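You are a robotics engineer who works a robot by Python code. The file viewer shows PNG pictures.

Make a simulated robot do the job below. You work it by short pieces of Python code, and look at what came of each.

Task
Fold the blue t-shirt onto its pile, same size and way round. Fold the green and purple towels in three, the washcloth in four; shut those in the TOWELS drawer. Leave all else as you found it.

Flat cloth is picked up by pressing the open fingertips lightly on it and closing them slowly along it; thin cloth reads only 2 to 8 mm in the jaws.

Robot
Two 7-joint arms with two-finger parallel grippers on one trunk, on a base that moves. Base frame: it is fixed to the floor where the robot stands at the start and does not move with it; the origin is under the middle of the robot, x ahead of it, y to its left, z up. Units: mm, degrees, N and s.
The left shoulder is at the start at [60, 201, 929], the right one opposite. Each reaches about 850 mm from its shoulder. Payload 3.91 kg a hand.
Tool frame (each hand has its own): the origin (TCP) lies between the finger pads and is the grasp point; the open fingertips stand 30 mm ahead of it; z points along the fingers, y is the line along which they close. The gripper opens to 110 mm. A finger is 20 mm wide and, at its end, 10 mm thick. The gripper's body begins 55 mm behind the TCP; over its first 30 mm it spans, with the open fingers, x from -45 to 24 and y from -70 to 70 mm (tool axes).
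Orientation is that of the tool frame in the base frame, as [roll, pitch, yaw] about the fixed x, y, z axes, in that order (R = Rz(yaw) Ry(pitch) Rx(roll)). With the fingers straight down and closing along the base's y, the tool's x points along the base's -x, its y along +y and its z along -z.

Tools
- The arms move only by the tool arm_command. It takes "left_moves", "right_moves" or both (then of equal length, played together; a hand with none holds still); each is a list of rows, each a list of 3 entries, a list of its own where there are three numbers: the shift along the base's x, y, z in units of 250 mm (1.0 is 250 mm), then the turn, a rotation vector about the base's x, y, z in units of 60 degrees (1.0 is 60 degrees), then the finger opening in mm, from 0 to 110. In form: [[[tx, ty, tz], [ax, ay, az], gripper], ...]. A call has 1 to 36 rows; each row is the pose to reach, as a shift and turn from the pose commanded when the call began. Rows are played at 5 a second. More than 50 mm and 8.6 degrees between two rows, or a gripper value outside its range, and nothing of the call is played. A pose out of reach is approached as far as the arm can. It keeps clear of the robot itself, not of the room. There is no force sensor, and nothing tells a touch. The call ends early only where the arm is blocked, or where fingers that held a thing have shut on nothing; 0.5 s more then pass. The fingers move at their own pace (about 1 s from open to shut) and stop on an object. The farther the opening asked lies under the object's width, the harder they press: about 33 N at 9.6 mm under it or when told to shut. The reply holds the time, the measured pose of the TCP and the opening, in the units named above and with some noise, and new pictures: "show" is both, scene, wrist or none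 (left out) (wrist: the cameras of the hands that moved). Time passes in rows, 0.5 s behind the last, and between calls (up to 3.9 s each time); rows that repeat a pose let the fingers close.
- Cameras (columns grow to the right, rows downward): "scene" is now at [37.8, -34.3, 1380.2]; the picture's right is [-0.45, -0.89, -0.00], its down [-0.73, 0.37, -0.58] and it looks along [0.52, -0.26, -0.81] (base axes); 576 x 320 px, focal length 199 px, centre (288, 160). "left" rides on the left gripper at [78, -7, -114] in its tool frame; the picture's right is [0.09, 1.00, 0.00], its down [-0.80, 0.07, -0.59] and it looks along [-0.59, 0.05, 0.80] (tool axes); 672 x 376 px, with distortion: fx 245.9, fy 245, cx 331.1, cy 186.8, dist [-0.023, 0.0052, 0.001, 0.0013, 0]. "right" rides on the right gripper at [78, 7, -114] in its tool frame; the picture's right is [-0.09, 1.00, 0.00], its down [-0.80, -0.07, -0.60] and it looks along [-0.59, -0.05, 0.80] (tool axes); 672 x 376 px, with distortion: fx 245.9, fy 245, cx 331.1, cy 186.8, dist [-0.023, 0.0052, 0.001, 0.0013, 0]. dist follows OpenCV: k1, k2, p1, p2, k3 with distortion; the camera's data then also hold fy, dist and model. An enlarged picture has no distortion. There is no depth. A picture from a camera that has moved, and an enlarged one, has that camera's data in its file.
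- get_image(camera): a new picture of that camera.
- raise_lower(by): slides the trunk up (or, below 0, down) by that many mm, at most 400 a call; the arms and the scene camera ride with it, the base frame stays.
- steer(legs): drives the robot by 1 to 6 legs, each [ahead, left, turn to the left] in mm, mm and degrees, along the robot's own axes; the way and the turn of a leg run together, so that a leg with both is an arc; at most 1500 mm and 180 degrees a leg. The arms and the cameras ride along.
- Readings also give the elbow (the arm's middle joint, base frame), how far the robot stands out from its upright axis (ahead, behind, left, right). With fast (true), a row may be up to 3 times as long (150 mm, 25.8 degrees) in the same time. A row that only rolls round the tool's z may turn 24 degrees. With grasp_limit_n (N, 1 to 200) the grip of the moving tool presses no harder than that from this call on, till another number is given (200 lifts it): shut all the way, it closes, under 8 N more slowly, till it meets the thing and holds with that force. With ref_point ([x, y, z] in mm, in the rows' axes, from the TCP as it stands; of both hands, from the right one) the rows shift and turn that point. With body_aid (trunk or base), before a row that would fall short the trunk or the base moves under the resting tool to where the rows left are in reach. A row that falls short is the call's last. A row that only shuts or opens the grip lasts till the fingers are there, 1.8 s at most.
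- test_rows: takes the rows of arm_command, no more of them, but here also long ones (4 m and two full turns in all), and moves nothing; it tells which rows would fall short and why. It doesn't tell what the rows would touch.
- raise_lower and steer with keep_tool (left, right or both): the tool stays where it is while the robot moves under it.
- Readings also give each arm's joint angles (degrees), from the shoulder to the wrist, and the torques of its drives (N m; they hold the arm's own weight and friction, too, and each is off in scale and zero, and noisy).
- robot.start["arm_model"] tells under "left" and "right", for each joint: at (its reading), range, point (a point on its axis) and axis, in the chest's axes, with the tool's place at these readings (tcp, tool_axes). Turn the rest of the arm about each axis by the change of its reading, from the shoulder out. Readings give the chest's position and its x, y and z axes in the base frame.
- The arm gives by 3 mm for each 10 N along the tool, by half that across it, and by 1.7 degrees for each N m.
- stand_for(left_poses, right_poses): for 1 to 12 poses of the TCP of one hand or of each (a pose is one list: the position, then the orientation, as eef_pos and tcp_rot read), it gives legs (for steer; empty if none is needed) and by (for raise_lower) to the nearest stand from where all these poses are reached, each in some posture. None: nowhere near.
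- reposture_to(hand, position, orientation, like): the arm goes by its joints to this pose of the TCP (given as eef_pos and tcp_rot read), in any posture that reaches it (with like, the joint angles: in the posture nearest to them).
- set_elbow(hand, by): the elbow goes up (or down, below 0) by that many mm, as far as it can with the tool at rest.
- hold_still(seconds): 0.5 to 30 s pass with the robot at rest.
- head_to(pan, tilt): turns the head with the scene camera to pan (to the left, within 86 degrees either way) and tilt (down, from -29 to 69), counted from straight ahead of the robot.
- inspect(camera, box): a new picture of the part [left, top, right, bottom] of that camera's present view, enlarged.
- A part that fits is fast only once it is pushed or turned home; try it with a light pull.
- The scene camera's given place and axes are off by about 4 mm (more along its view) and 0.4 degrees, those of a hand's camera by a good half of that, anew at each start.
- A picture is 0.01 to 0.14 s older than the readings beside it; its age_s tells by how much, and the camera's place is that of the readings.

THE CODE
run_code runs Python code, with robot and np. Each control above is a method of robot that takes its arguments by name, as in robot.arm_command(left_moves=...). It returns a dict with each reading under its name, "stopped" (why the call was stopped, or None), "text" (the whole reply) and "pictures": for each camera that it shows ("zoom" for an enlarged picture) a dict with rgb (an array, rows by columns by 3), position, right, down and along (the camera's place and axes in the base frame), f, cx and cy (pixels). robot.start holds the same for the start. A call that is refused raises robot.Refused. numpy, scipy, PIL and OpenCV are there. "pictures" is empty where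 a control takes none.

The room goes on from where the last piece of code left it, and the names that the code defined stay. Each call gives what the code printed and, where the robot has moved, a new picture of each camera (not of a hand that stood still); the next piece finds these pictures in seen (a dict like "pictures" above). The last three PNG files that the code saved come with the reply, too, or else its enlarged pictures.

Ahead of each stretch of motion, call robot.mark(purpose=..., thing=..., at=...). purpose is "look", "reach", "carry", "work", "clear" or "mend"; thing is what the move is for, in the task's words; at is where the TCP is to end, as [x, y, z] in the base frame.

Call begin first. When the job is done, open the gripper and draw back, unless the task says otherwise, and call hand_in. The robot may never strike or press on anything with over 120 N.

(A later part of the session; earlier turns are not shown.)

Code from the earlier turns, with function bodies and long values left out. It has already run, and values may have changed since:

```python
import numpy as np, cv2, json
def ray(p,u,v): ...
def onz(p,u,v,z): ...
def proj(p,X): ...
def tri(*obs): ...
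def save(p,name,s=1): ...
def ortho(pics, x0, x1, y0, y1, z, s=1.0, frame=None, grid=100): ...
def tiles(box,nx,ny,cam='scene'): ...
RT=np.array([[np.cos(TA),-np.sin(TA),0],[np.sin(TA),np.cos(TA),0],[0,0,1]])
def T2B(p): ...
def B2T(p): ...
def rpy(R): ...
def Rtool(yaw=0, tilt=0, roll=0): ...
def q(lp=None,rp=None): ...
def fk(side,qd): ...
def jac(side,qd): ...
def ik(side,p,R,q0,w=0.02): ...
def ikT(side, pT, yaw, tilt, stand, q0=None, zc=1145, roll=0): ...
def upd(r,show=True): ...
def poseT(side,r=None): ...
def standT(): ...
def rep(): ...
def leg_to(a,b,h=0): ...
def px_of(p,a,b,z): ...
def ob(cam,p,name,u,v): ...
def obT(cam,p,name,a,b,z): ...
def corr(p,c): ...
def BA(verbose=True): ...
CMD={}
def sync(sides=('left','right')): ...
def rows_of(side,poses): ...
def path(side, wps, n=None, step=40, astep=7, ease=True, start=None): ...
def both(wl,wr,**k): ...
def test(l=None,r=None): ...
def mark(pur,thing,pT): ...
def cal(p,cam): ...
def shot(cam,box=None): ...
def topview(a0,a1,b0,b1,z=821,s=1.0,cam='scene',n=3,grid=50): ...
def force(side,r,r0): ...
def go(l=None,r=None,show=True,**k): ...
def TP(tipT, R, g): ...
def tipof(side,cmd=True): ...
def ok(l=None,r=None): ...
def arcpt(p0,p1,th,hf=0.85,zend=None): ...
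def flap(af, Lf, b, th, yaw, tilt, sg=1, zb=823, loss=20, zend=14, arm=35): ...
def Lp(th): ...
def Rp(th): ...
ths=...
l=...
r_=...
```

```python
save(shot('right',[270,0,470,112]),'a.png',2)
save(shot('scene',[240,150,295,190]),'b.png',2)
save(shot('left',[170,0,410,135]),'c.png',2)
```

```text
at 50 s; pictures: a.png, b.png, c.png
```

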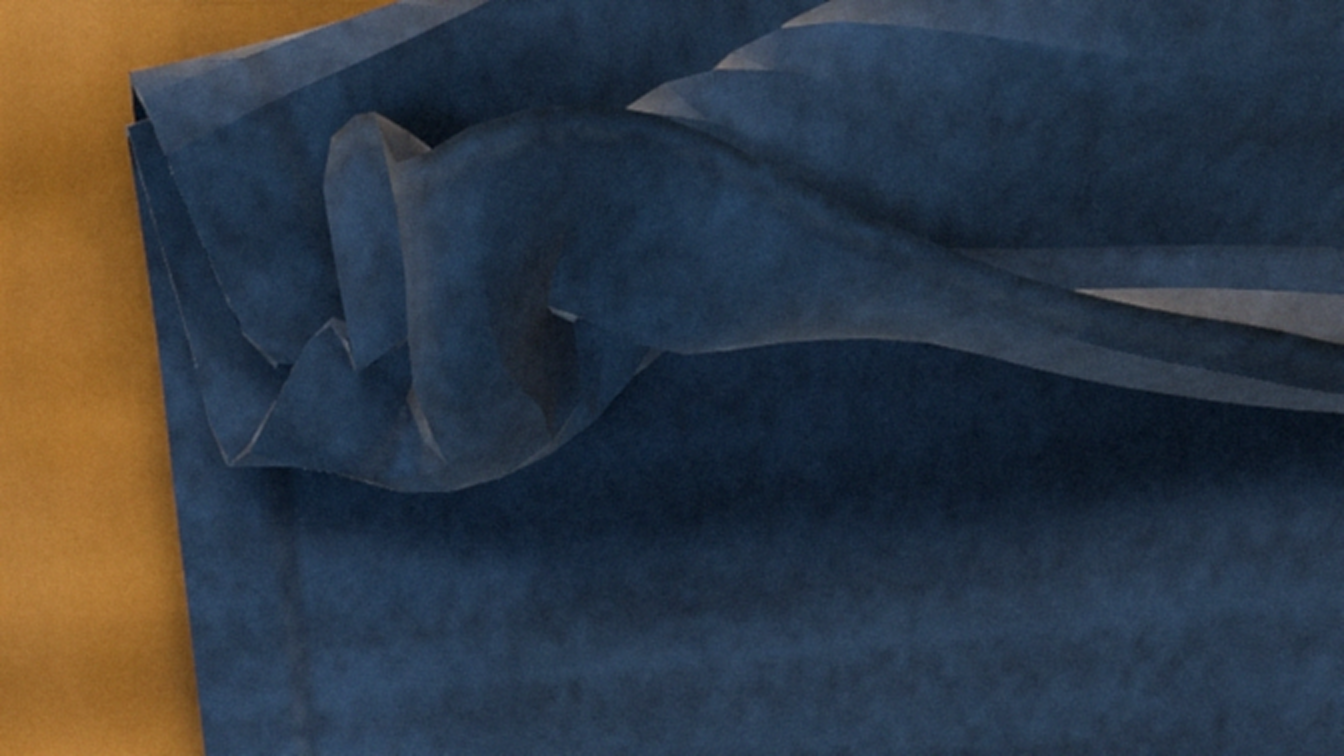

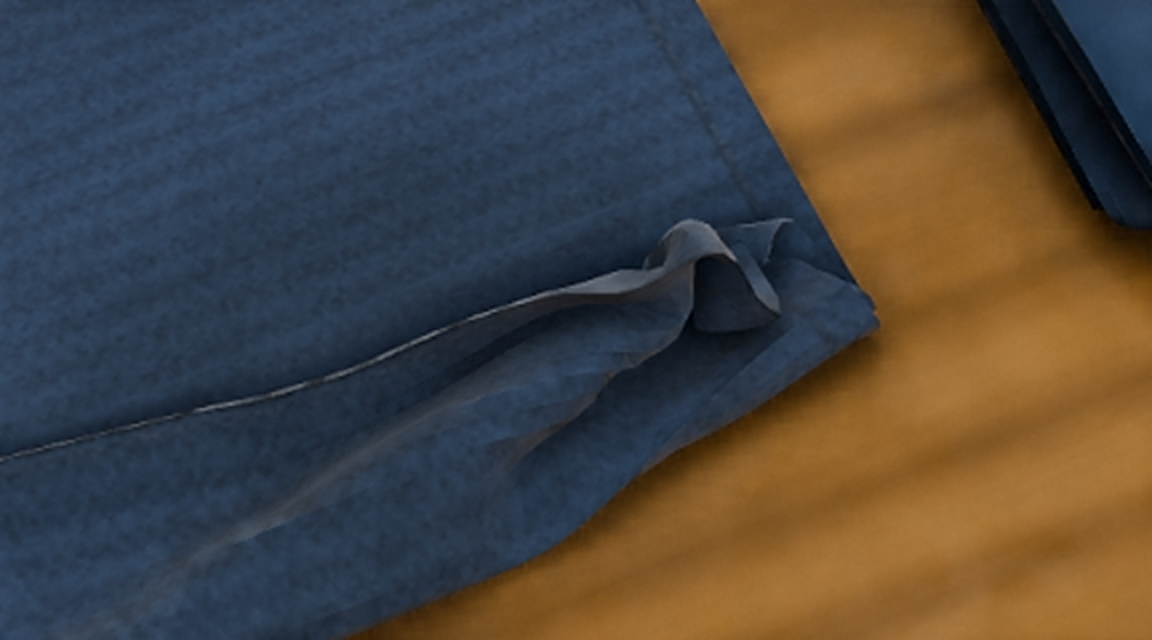

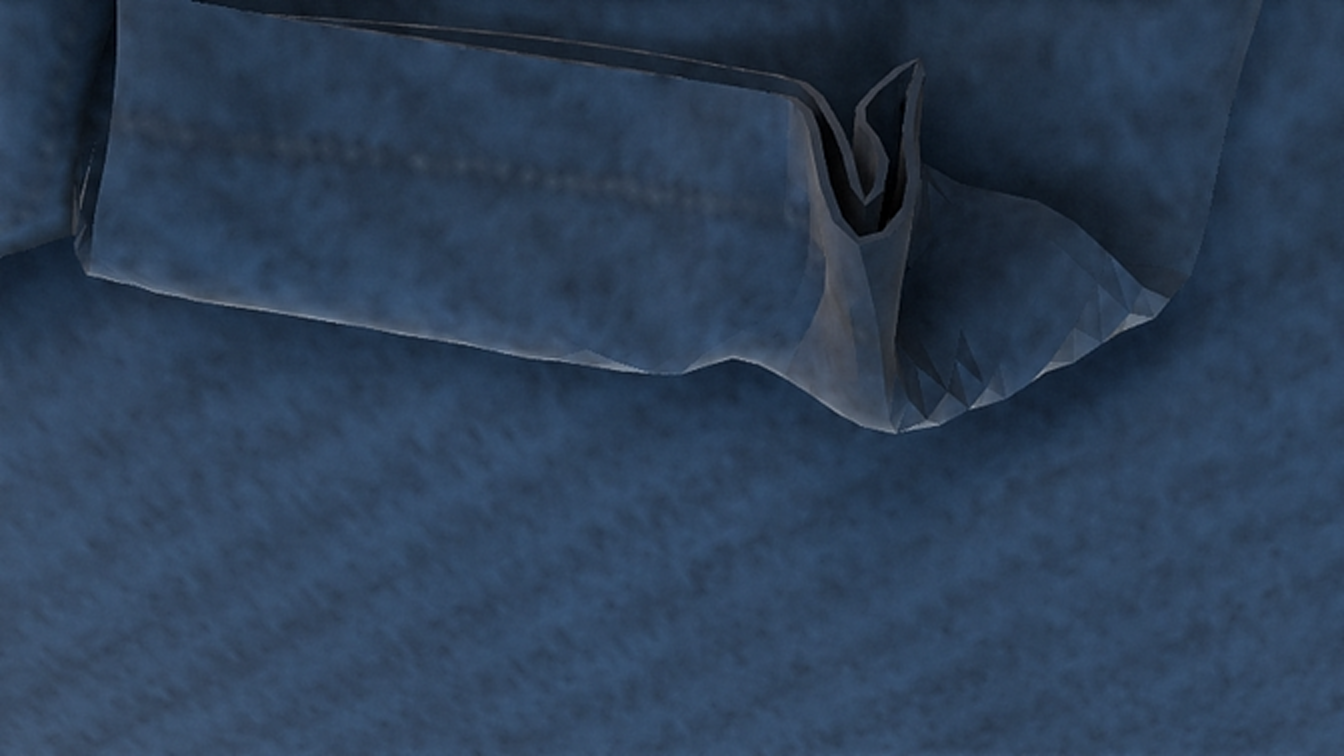

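```python
cl=shot('left',[170,0,410,135]);cr=shot('right',[270,0,470,112]);sb=shot('scene',[240,150,295,190]);sa=shot('scene',[140,172,200,208]);save(sa,'a.png',2)
def triT(*obs):
    X,e=tri(*[(p,u/2,v/2) for p,u,v in obs]);return B2T(X).round(1),e
print('hem outer pt',triT((cr,228,465),(sb,791,219)))
print('hem fold corner',triT((cr,132,72),(sb,879,322)))
print('hem corner',triT((cr,368,113),(sb,700,330)))
print('hem top',triT((cr,490,110),(sb,715,262)))
```

```text
hem outer pt (array([  303.4, -1212.6,   830. ]), [0.4, 0.4])
hem fold corner (array([  257.9, -1218.8,   834.8]), [0.3, 0.3])
hem corner (array([  270.5, -1179.8,   844.7]), [9.6, 9.6])
hem top (array([  276.6, -1176.6,   867.7]), [1.5, 1.5])
at 50 s; pictures: a.png
```

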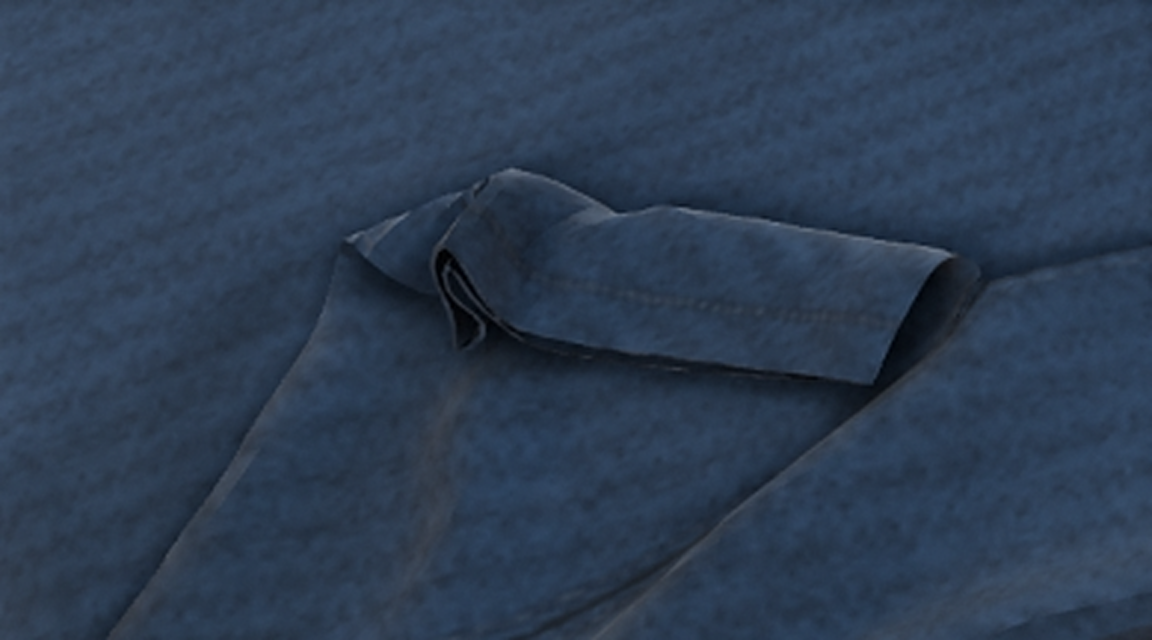

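```python
print('crest',triT((cl,865,237),(sa,443,250)),'tip',triT((cl,918,60),(sa,458,348)),'left pt',triT((cl,1168,297),(sa,345,241)),'low corner',triT((cl,122,0),(sa,874,385)))
def spread(p,yaw,z,roll=-2,gmax=104,tilt=0,n=5):
    # closed fingers at p; the finger on +y stays, the one on -y sweeps outward
    R=Rtool(yaw,tilt,roll);y=(RT.T@R)[:,1]
    return [TP(np.array([p[0],p[1],z])-y*g/2,R,g) for g in np.linspace(gmax/n,gmax,n)]
for rl in (-2,2): print(rl,(RT.T@Rtool(46,0,rl))[:,1])
```

```text
crest (array([ 399.1, -719.3,  862.3]), [1.6, 1.6]) tip (array([ 391. , -708.1,  834.8]), [1.1, 1.1]) left pt (array([ 430.8, -688.3,  838.1]), [1.5, 1.5]) low corner (array([ 339. , -795.1,  834.1]), [1.8, 1.8])
-2 [-0.7189016  0.6942352 -0.0348995]
2 [-0.7189016  0.6942352  0.0348995]
at 50 s; pictures: none, as the robot has not moved
```

```python
pl_=[371,-697];pr_=[268,-1146]
l,r_=both([TP([385,-705,895],Rtool(45,0,-2),0),TP([*pl_,850],Rtool(58,0,-2),0),TP([*pl_,823.5],Rtool(58,0,-2),0)],
          [TP([290,-1155,900],Rtool(35,0,-2),0),TP([*pr_,860],Rtool(46,0,-2),0),TP([*pr_,823.5],Rtool(46,0,-2),0)],step=30)
l2=spread(pl_,58,825.2);r2=spread(pr_,46,825.2)
l2=[TP(tip_+np.array([0,0,-1.7]),R,g) for (p,R,g) in l2 for tip_ in [p+30*(RT.T@R)[:,2]]]
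r2=[TP(tip_+np.array([0,0,-1.7]),R,g) for (p,R,g) in r2 for tip_ in [p+30*(RT.T@R)[:,2]]]
print(len(l),[ (p+30*(RT.T@R)[:,2]).round(1) for p,R,g in l2])
if ok(l+l2,r_+r2):
    mark('work','blue t-shirt',l2[-1][0]);go(l,r_)
    a=shot('left');b=shot('right');save(np.concatenate([a['rgb'],b['rgb']],1),'b.png')
    go(l2+[l2[-1]],r2+[r2[-1]])
    save(topview(100,850,-1350,-450,s=1.3),'a.png')
```

```text
14 [array([ 379.8, -702.5,  823.9]), array([ 388.6, -708. ,  824.2]), array([ 397.4, -713.5,  824.6]), array([ 406.3, -719. ,  825. ]), array([ 415.1, -724.5,  825.3])]
every row is in reach
t 52.9 stopped None stand [-214.4 -981.9    0.3] chest z 1143.9 travel [-588.0, 2.0]
  left [ 368.9 -696.2  854.8] z [ 0.03 -0.02 -1.  ] y [-0.85  0.53 -0.03] grip 0.0 q [5.6, 62.2, -12.0, 70.2, -11.1, 43.3, 54.7] tq [-5.4, -17.63, 1.48, -3.6, -0.23, -0.08, -0.13]
  right [  266.7 -1144.8   855.3] z [ 0.03 -0.03 -1.  ] y [-0.72  0.7  -0.04] grip 0.0 q [1.6, 56.2, 4.7, 98.4, -49.5, 34.3, -1.3] tq [-4.64, -11.09, 2.38, -2.38, -0.01, -0.21, 0.0]
  err [-1.2  0.3  1.3] [-0.6  0.5  1.8]
t 54.4 stopped None stand [-214.4 -981.8    0.3] chest z 1143.7 travel [-588.0, 2.0]
  left [ 412.5 -724.2  856. ] z [ 0.02 -0.02 -1.  ] y [-0.85  0.53 -0.03] grip 104.2 q [3.4, 68.7, -11.5, 57.2, -10.1, 51.0, 56.6] tq [-6.18, -18.76, 1.53, -4.65, 0.06, -0.38, -0.03]
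  right [  304.2 -1180.6   856.4] z [ 0.03 -0.02 -1.  ] y [-0.72  0.69 -0.03] grip 103.7 q [7.9, 57.5, 7.7, 90.1, -46.6, 39.4, -11.7] tq [-4.04, -12.74, 2.49, -3.24, -0.2, -0.02, -0.03]
  err [-1.7 -0.3  0.7] [-0.4  0.7  1.1]
at 55 s; pictures: scene, right, left, b.png, a.png
```

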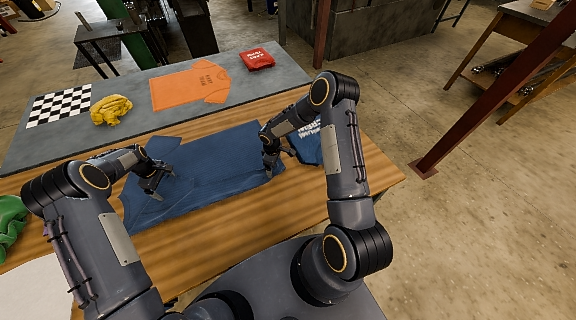

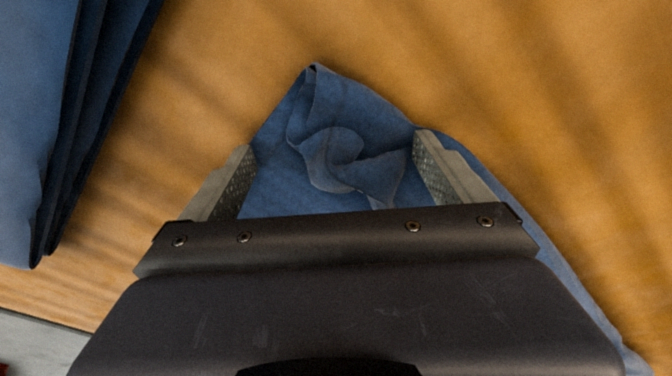

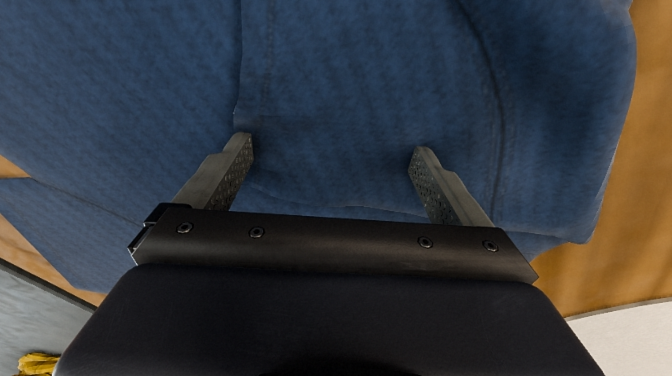

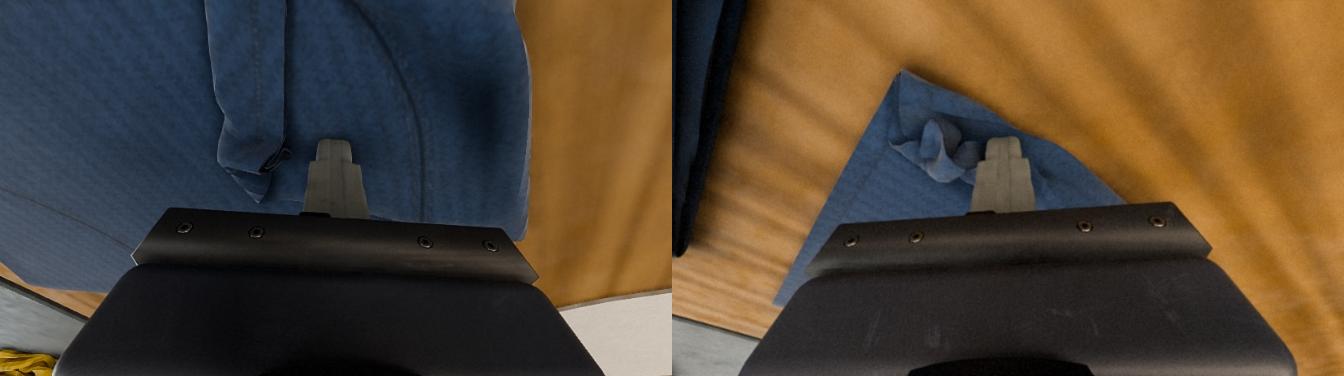

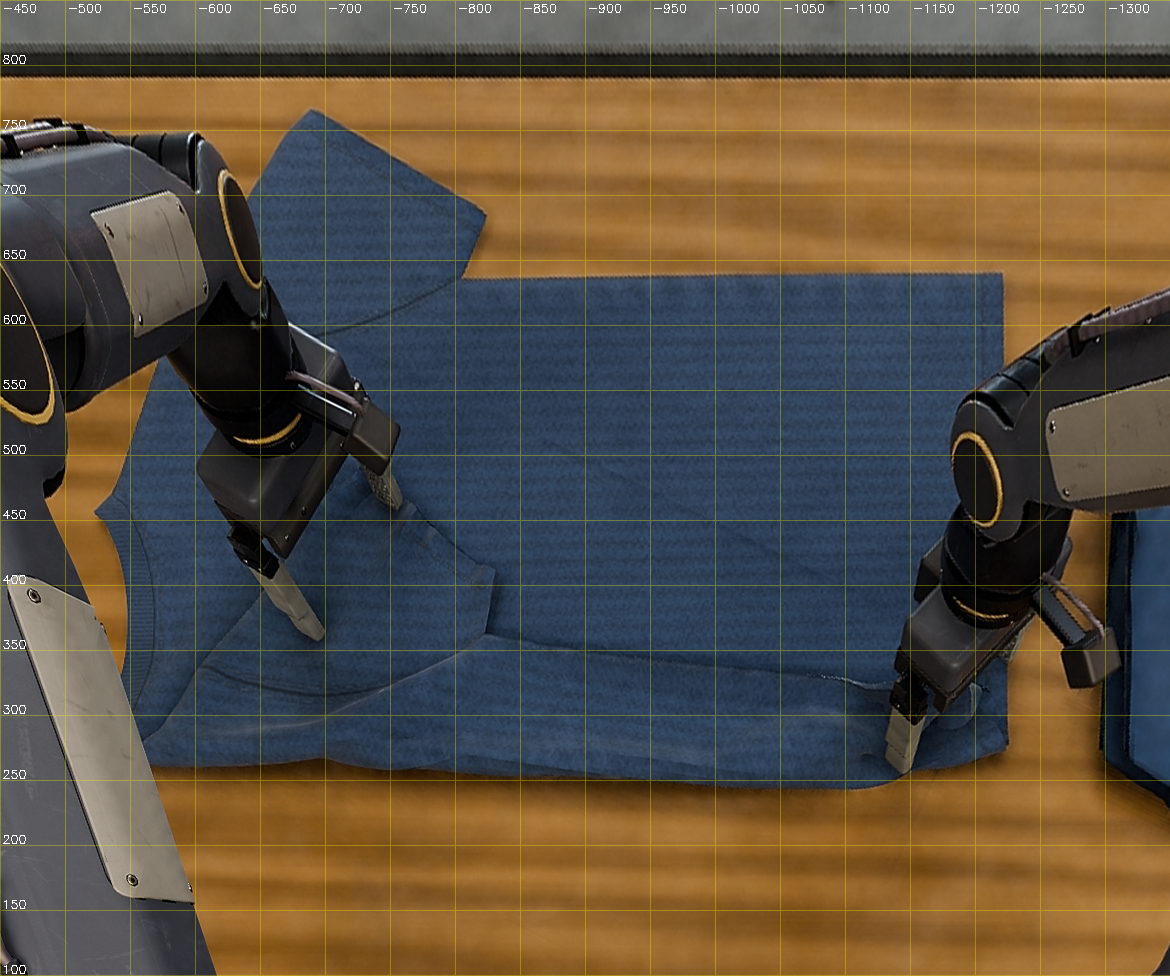

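```python
cr=shot('right',[220,50,470,220]);save(cr,'a.png',2)
save(topview(200,420,-1300,-1050,z=832,s=4,cam='right',grid=20),'b.png')
```

```text
at 55 s; pictures: a.png, b.png
```

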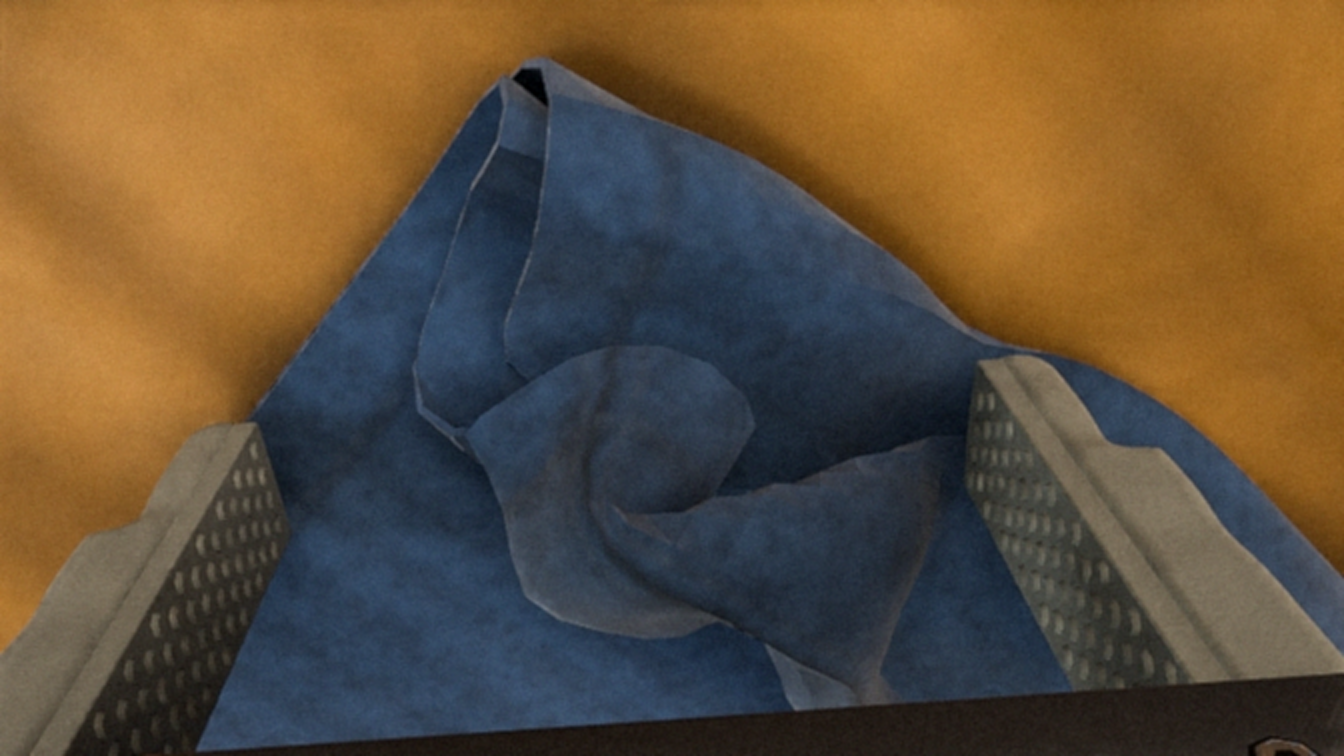

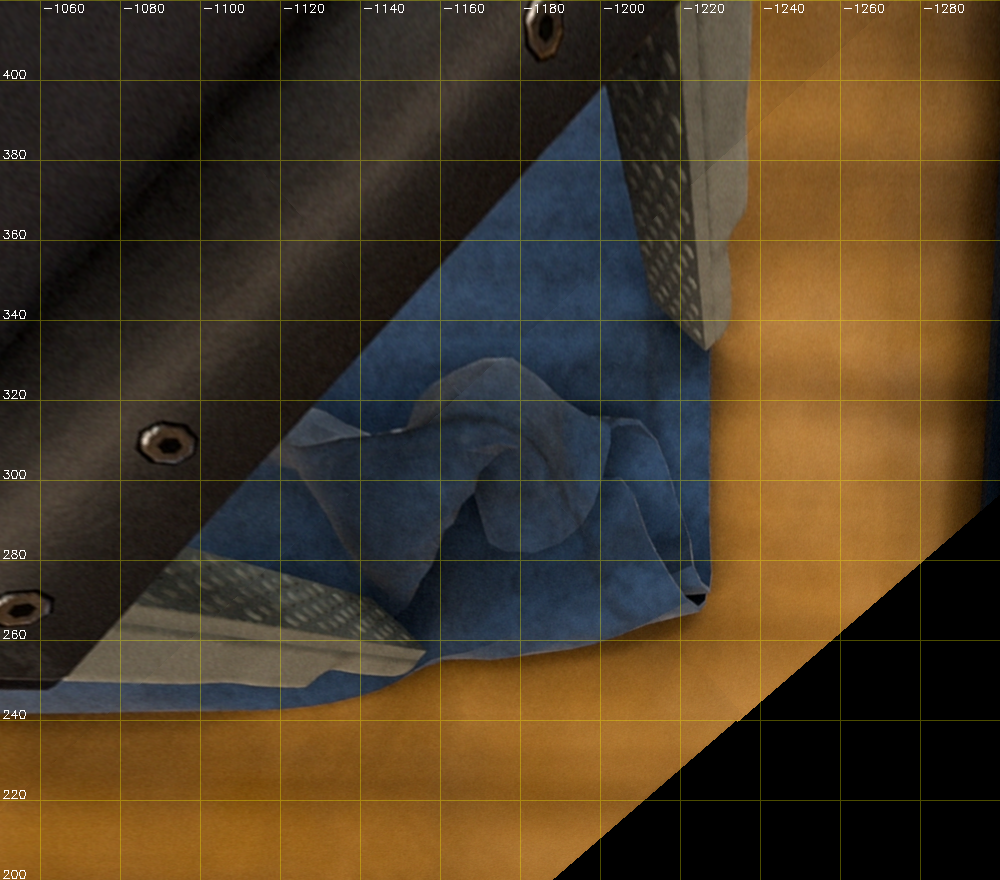

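```python
def spread(p,yaw,z,roll=-2,gmax=104,tilt=0,n=5):
    R=Rtool(yaw,tilt,roll);y=(RT.T@R)[:,1]
    return [TP(np.array([p[0],p[1],z])-y*g/2,R,g) for g in np.linspace(gmax/n,gmax,n)]
pr_=[264,-1190]
r_=path('right',[TP([302,-1182,872],Rtool(52,0,-2),100),TP([268,-1190,885],Rtool(82,0,-1),10),TP([*pr_,862],Rtool(86,0,-1),0),TP([*pr_,823.5],Rtool(86,0,-1),0)],step=25)
r2=spread(pr_,86,823.3,roll=-1,gmax=108)
l=path('left',[TP([414,-724,860],Rtool(55,0,-2),100),TP([450,-720,930],Rtool(-10,10),40)],n=len(r_))
if ok(l,r_+r2):
    mark('mend','blue t-shirt',r2[-1][0]);go(l,r_)
    save(shot('right',[220,50,470,220]),'b.png',1)
    go(None,r2+[r2[-1]])
    save(shot('right',[180,30,500,220]),'a.png',2)
```

```text
every row is in reach
Traceback (most recent call last):
  File "code41", line 10, in <module>
    mark('mend','blue t-shirt',r2[-1][0]);go(l,r_)
                                          ~~^^^^^^
  File "code20", line 10, in go
    res=robot.arm_command(**kw);ST['r']=res
Refused: row 5 steps farther than a row can; nothing moved
at 55 s; pictures: scene
```

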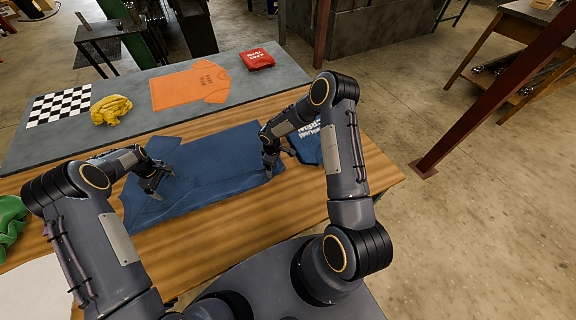

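```python
l,r_=both([TP([414,-724,860],Rtool(55,0,-2),100),TP([450,-720,930],Rtool(0,10),40)],[TP([302,-1182,872],Rtool(52,0,-2),100),TP([268,-1190,885],Rtool(82,0,-1),10),TP([*pr_,862],Rtool(86,0,-1),0),TP([*pr_,823.5],Rtool(86,0,-1),0)],step=30)
if ok(l,r_+r2):
    mark('mend','blue t-shirt',r2[-1][0]);go(l,r_)
    save(shot('right',[220,50,470,220]),'b.png',1)
    go(None,r2+[r2[-1]])
    save(shot('right',[180,30,500,220]),'a.png',2)
```

```text
every row is in reach
t 57.0 stopped None stand [-214.4 -981.8    0.3] chest z 1143.3 travel [-588.0, 2.0]
  left [ 444.4 -720.1  959.6] z [ 0.17 -0.   -0.99] y [ 0.  1. -0.] grip 40.0 q [5.0, 58.0, -0.5, 58.5, -22.8, 53.5, 4.9] tq [-6.4, -19.63, 2.75, -4.59, -0.05, -0.32, -0.04]
  right [  263.1 -1189.6   854. ] z [ 0.02 -0.   -1.  ] y [-1.    0.07 -0.02] grip 0.0 q [14.8, 54.4, 13.8, 99.7, -57.5, 37.5, -43.2] tq [-4.89, -13.46, 3.17, -2.0, -0.09, -0.2, 0.05]
  err [-0.4 -0.1  0.1] [-0.4  0.3  0.5]
t 58.4 stopped None stand [-214.4 -981.8    0.3] chest z 1143.1 travel [-588.0, 2.0]
  left [ 444.5 -720.1  959.2] z [ 0.17 -0.   -0.99] y [-0.  1. -0.] grip 40.0 q [5.0, 57.9, -0.6, 58.6, -22.8, 53.4, 5.1] tq [-6.5, -20.22, 2.1, -4.86, -0.13, -0.28, -0.02]
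  right [  316.8 -1193.6   854.2] z [ 0.02  0.   -1.  ] y [-1.    0.07 -0.02] grip 107.9 q [15.6, 59.3, 16.8, 86.6, -52.7, 44.8, -51.4] tq [-5.28, -15.17, 3.97, -2.8, -0.03, -0.02, 0.03]
  err [-0.3 -0.1 -0.3] [-0.6  0.2 -0. ]
at 59 s; pictures: scene, right, left, b.png, a.png
```

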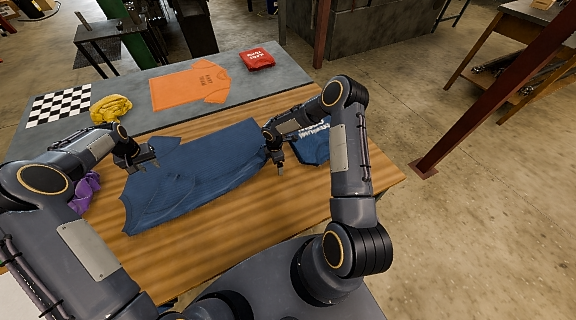

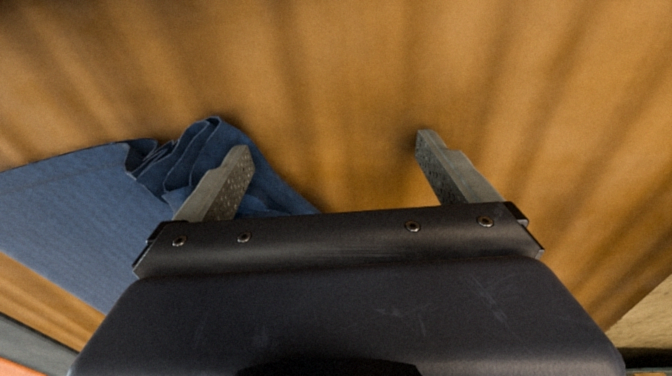

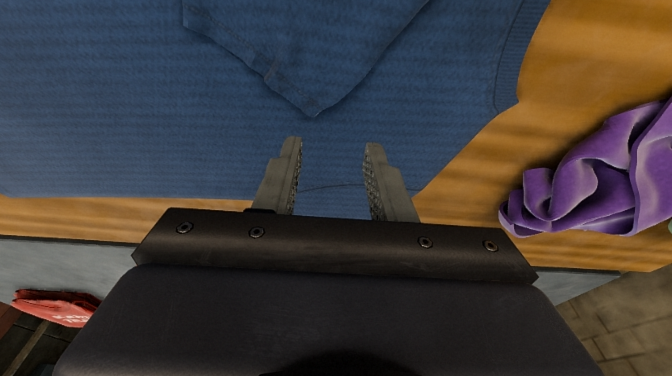

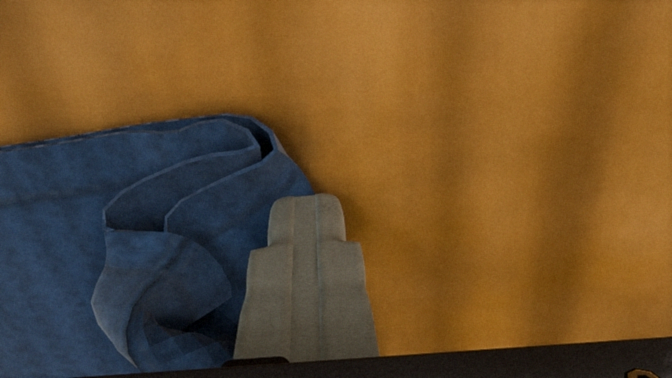

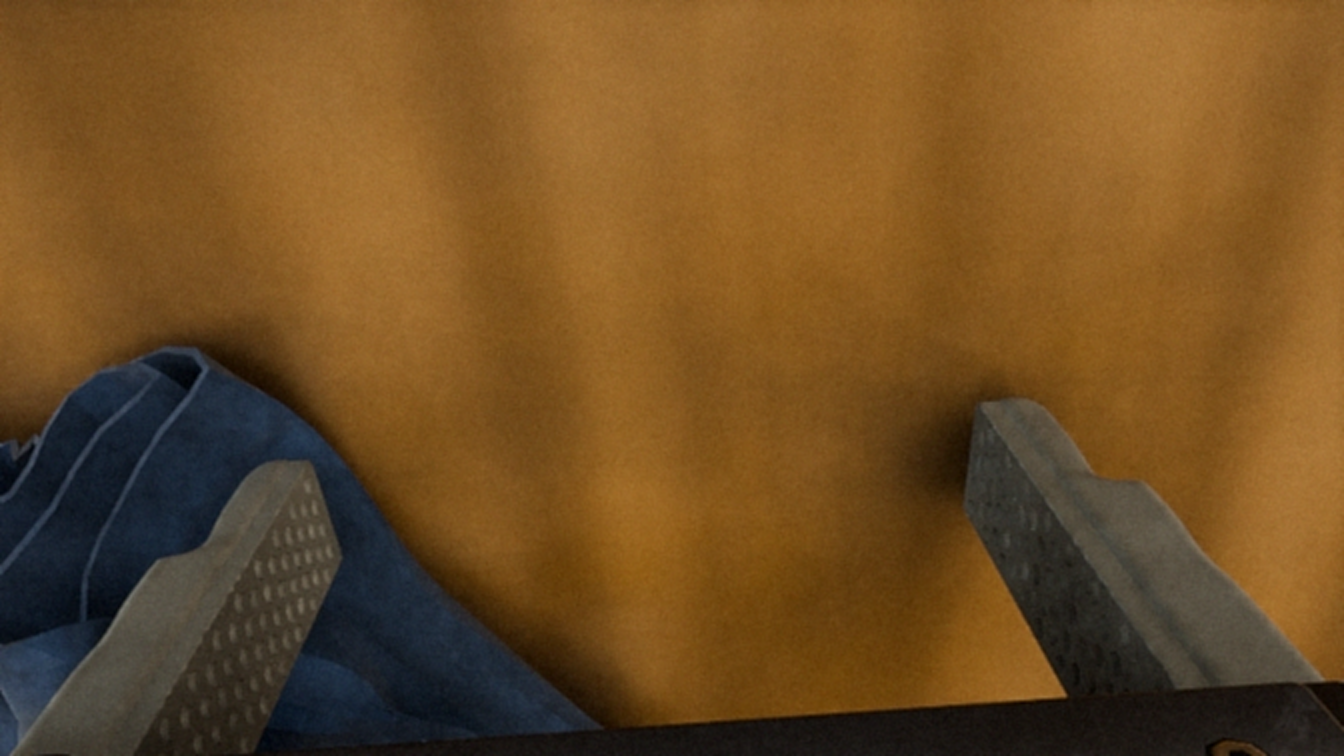

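```python
save(topview(100,850,-1350,-450,s=1.3),'a.png')
save(shot('right',[60,70,360,235]),'b.png',2)
```

```text
at 59 s; pictures: a.png, b.png
```

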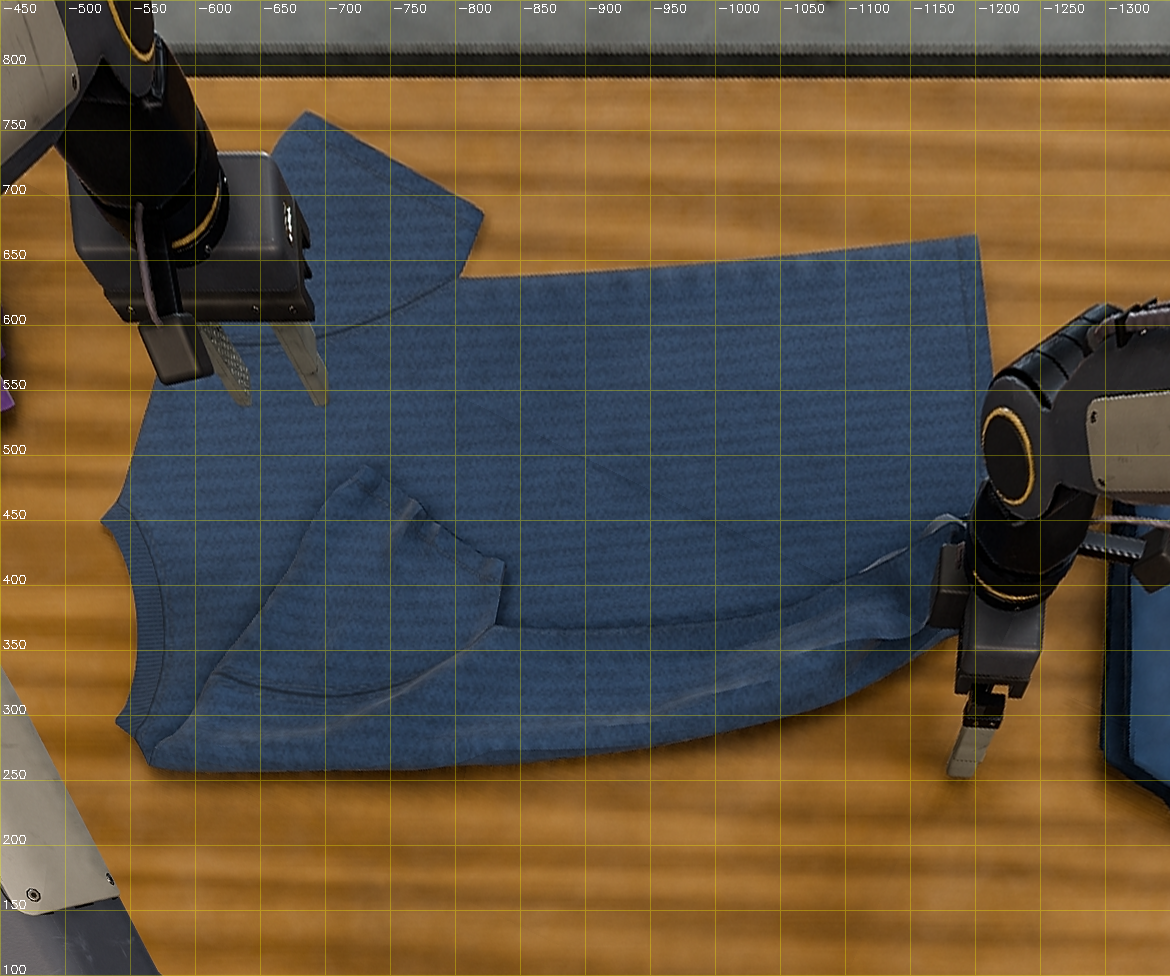

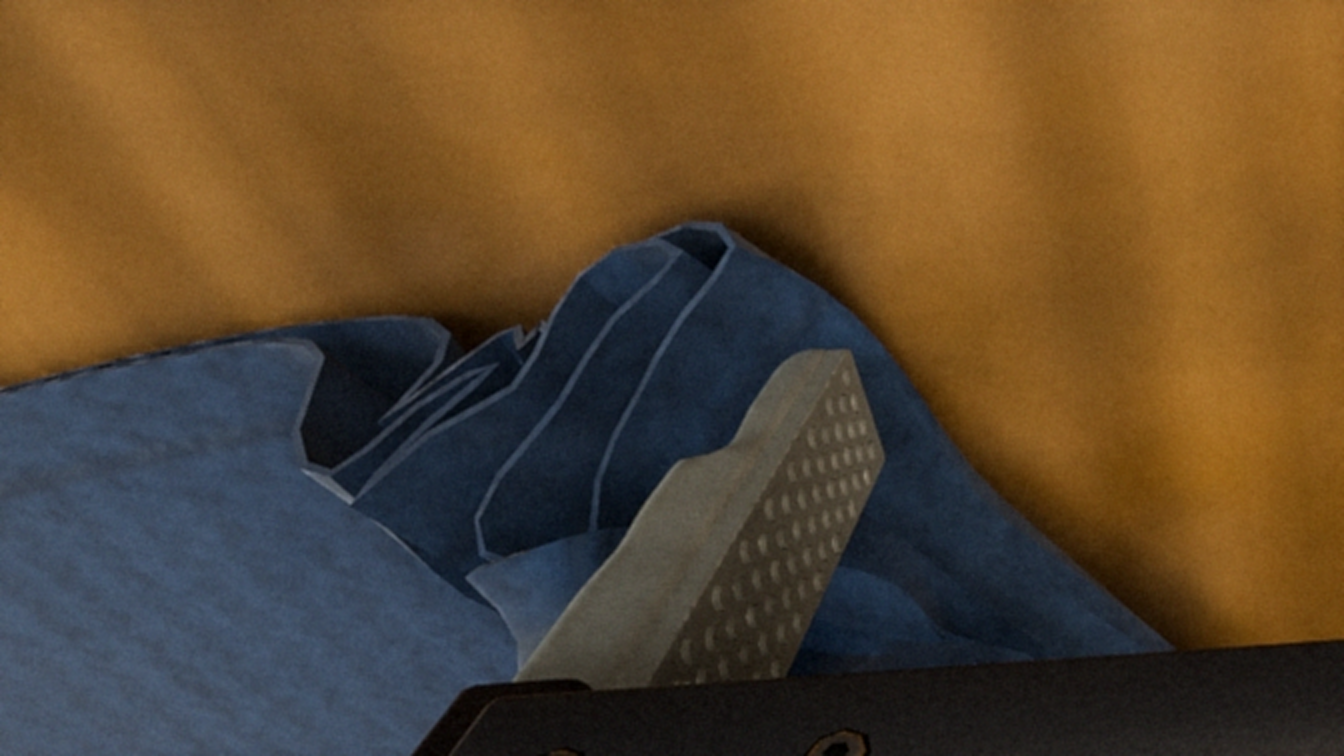

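```python
R=Rtool(86,0,1.5);y=(RT.T@R)[:,1]
sw=tipof('right')-(RT.T@CMD['right'][1])[:,1]*54;print(sw)
def swp(a,b,z): return TP(np.array([a,b,z])+y*54,R,108)
r_=[swp(sw[0],sw[1],823.3)]+[swp(a,b,823.3) for a,b in zip(np.linspace(sw[0],258,7)[1:],np.linspace(sw[1],-1193,7)[1:])]
if ok(None,r_):
    mark('mend','blue t-shirt',r_[-1][0]);go(None,r_)
    save(topview(100,850,-1350,-450,s=1.3),'a.png')
    save(shot('right',[60,70,360,235]),'b.png',2)
```

```text
[  371.72050857 -1197.53255175   825.1848599 ]
every row is in reach
t 60.8 stopped None stand [-214.4 -981.8    0.3] chest z 1143.1 travel [-588.0, 2.0]
  left [ 444.4 -720.2  959.3] z [ 0.17 -0.   -0.99] y [-0.  1. -0.] grip 40.0 q [5.0, 58.0, -0.6, 58.5, -22.8, 53.5, 5.1] tq [-6.85, -19.77, 2.33, -4.5, -0.06, -0.35, 0.0]
  right [  204.3 -1189.4   854.5] z [-0.02  0.   -1.  ] y [-1.    0.07  0.02] grip 107.9 q [14.3, 50.5, 11.3, 110.5, -60.4, 33.4, -37.2] tq [-4.05, -12.22, 3.58, -2.02, 0.13, 0.1, -0.05]
  err [-0.3 -0.2 -0.2] [-0.6 -0.1 -0.2]
at 61 s; pictures: scene, right, a.png, b.png
```

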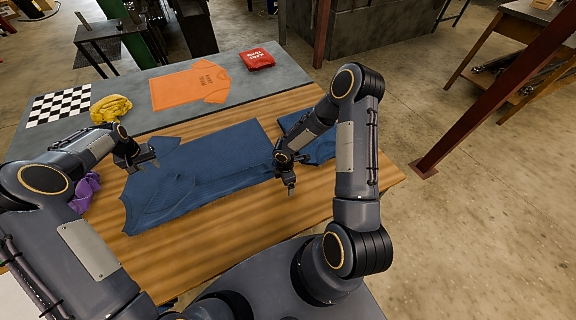

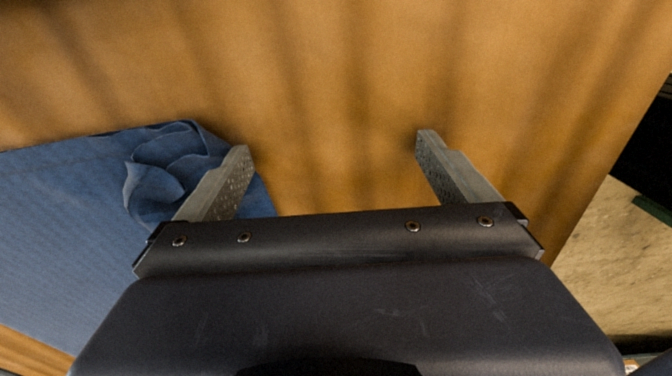

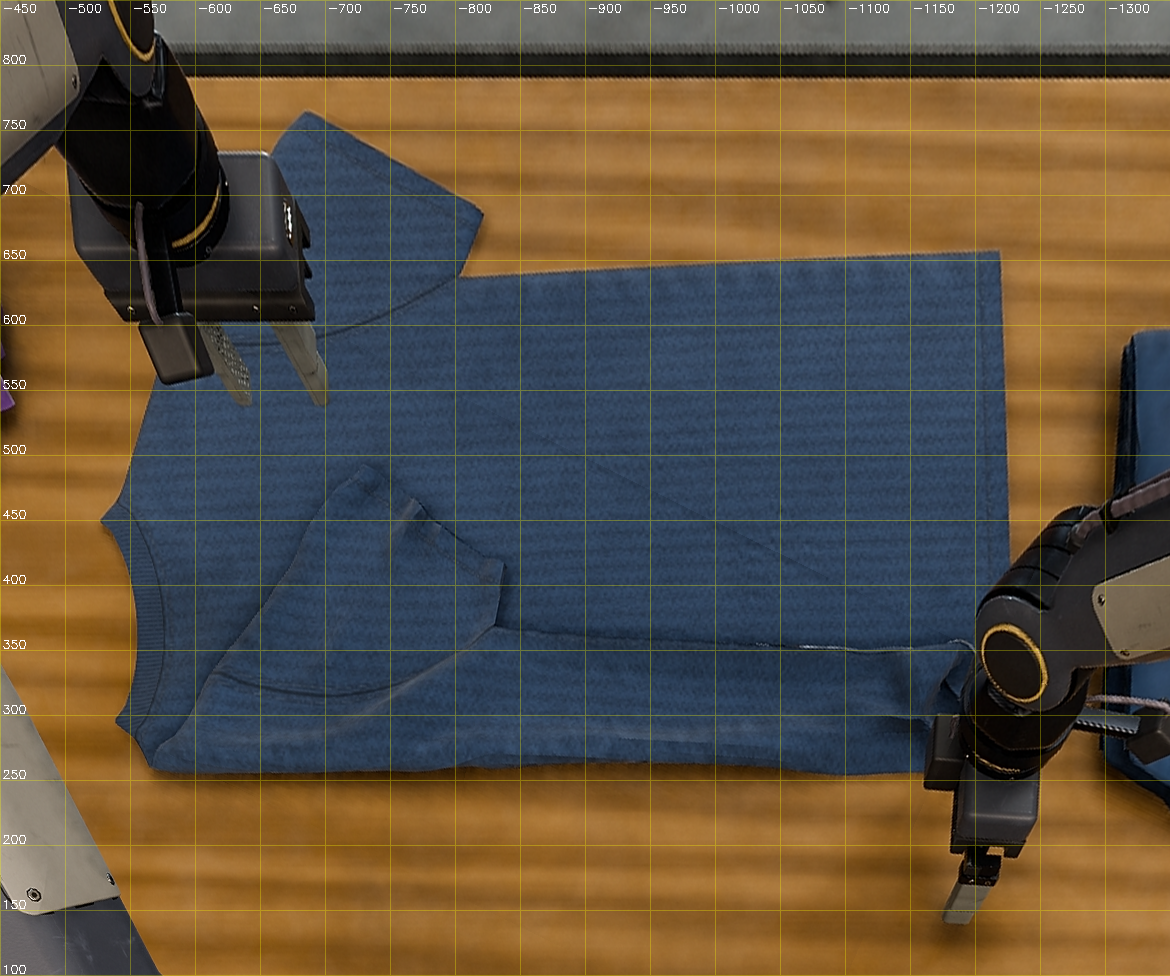

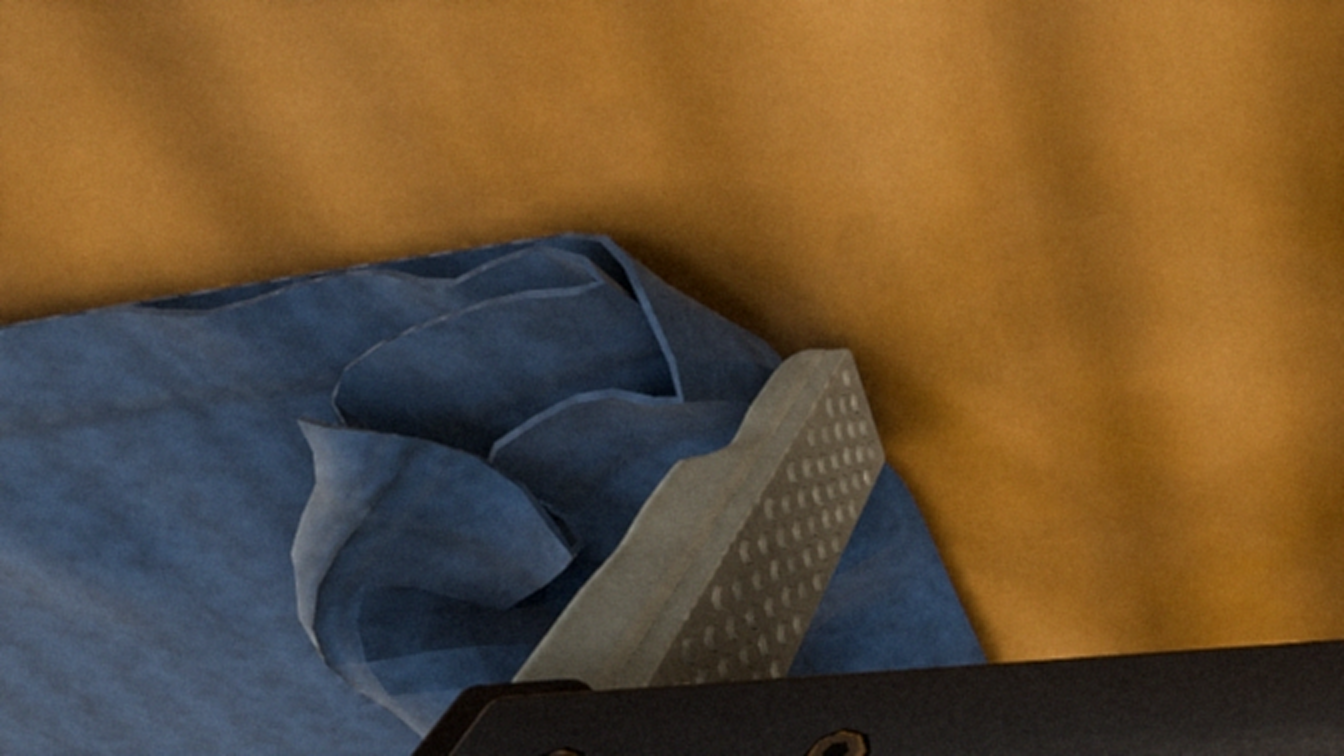

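```python
r_=path('right',[TP([208,-1188,850],Rtool(84,0,0),106),TP([272,-1160,880],Rtool(60,0,-2),0)],step=22)
if ok(None,r_):
    mark('mend','blue t-shirt',r_[-1][0]);go(None,r_+[r_[-1]])
    cr=shot('right',[180,20,460,190]);save(cr,'a.png',2)
    save(topview(200,420,-1300,-1050,z=830,s=4,cam='right',grid=20),'b.png')
```

```text
every row is in reach
t 62.4 stopped None stand [-214.4 -981.8    0.3] chest z 1143.1 travel [-588.0, 2.0]
  left [ 444.3 -720.   959.3] z [ 0.17 -0.   -0.99] y [-0.  1. -0.] grip 40.0 q [5.0, 57.9, -0.6, 58.6, -22.8, 53.4, 5.1] tq [-6.5, -20.22, 2.67, -4.29, -0.09, -0.27, -0.11]
  right [  270.4 -1159.    909.9] z [ 0.03 -0.02 -1.  ] y [-0.86  0.5  -0.04] grip 0.0 q [6.3, 48.2, 11.9, 100.0, -48.2, 41.7, -19.1] tq [-4.87, -13.85, 3.3, -2.88, -0.09, -0.1, 0.04]
  err [-0.5 -0.  -0.2] [-0.7  0.5 -0.1]
at 62 s; pictures: scene, right, a.png, b.png
```

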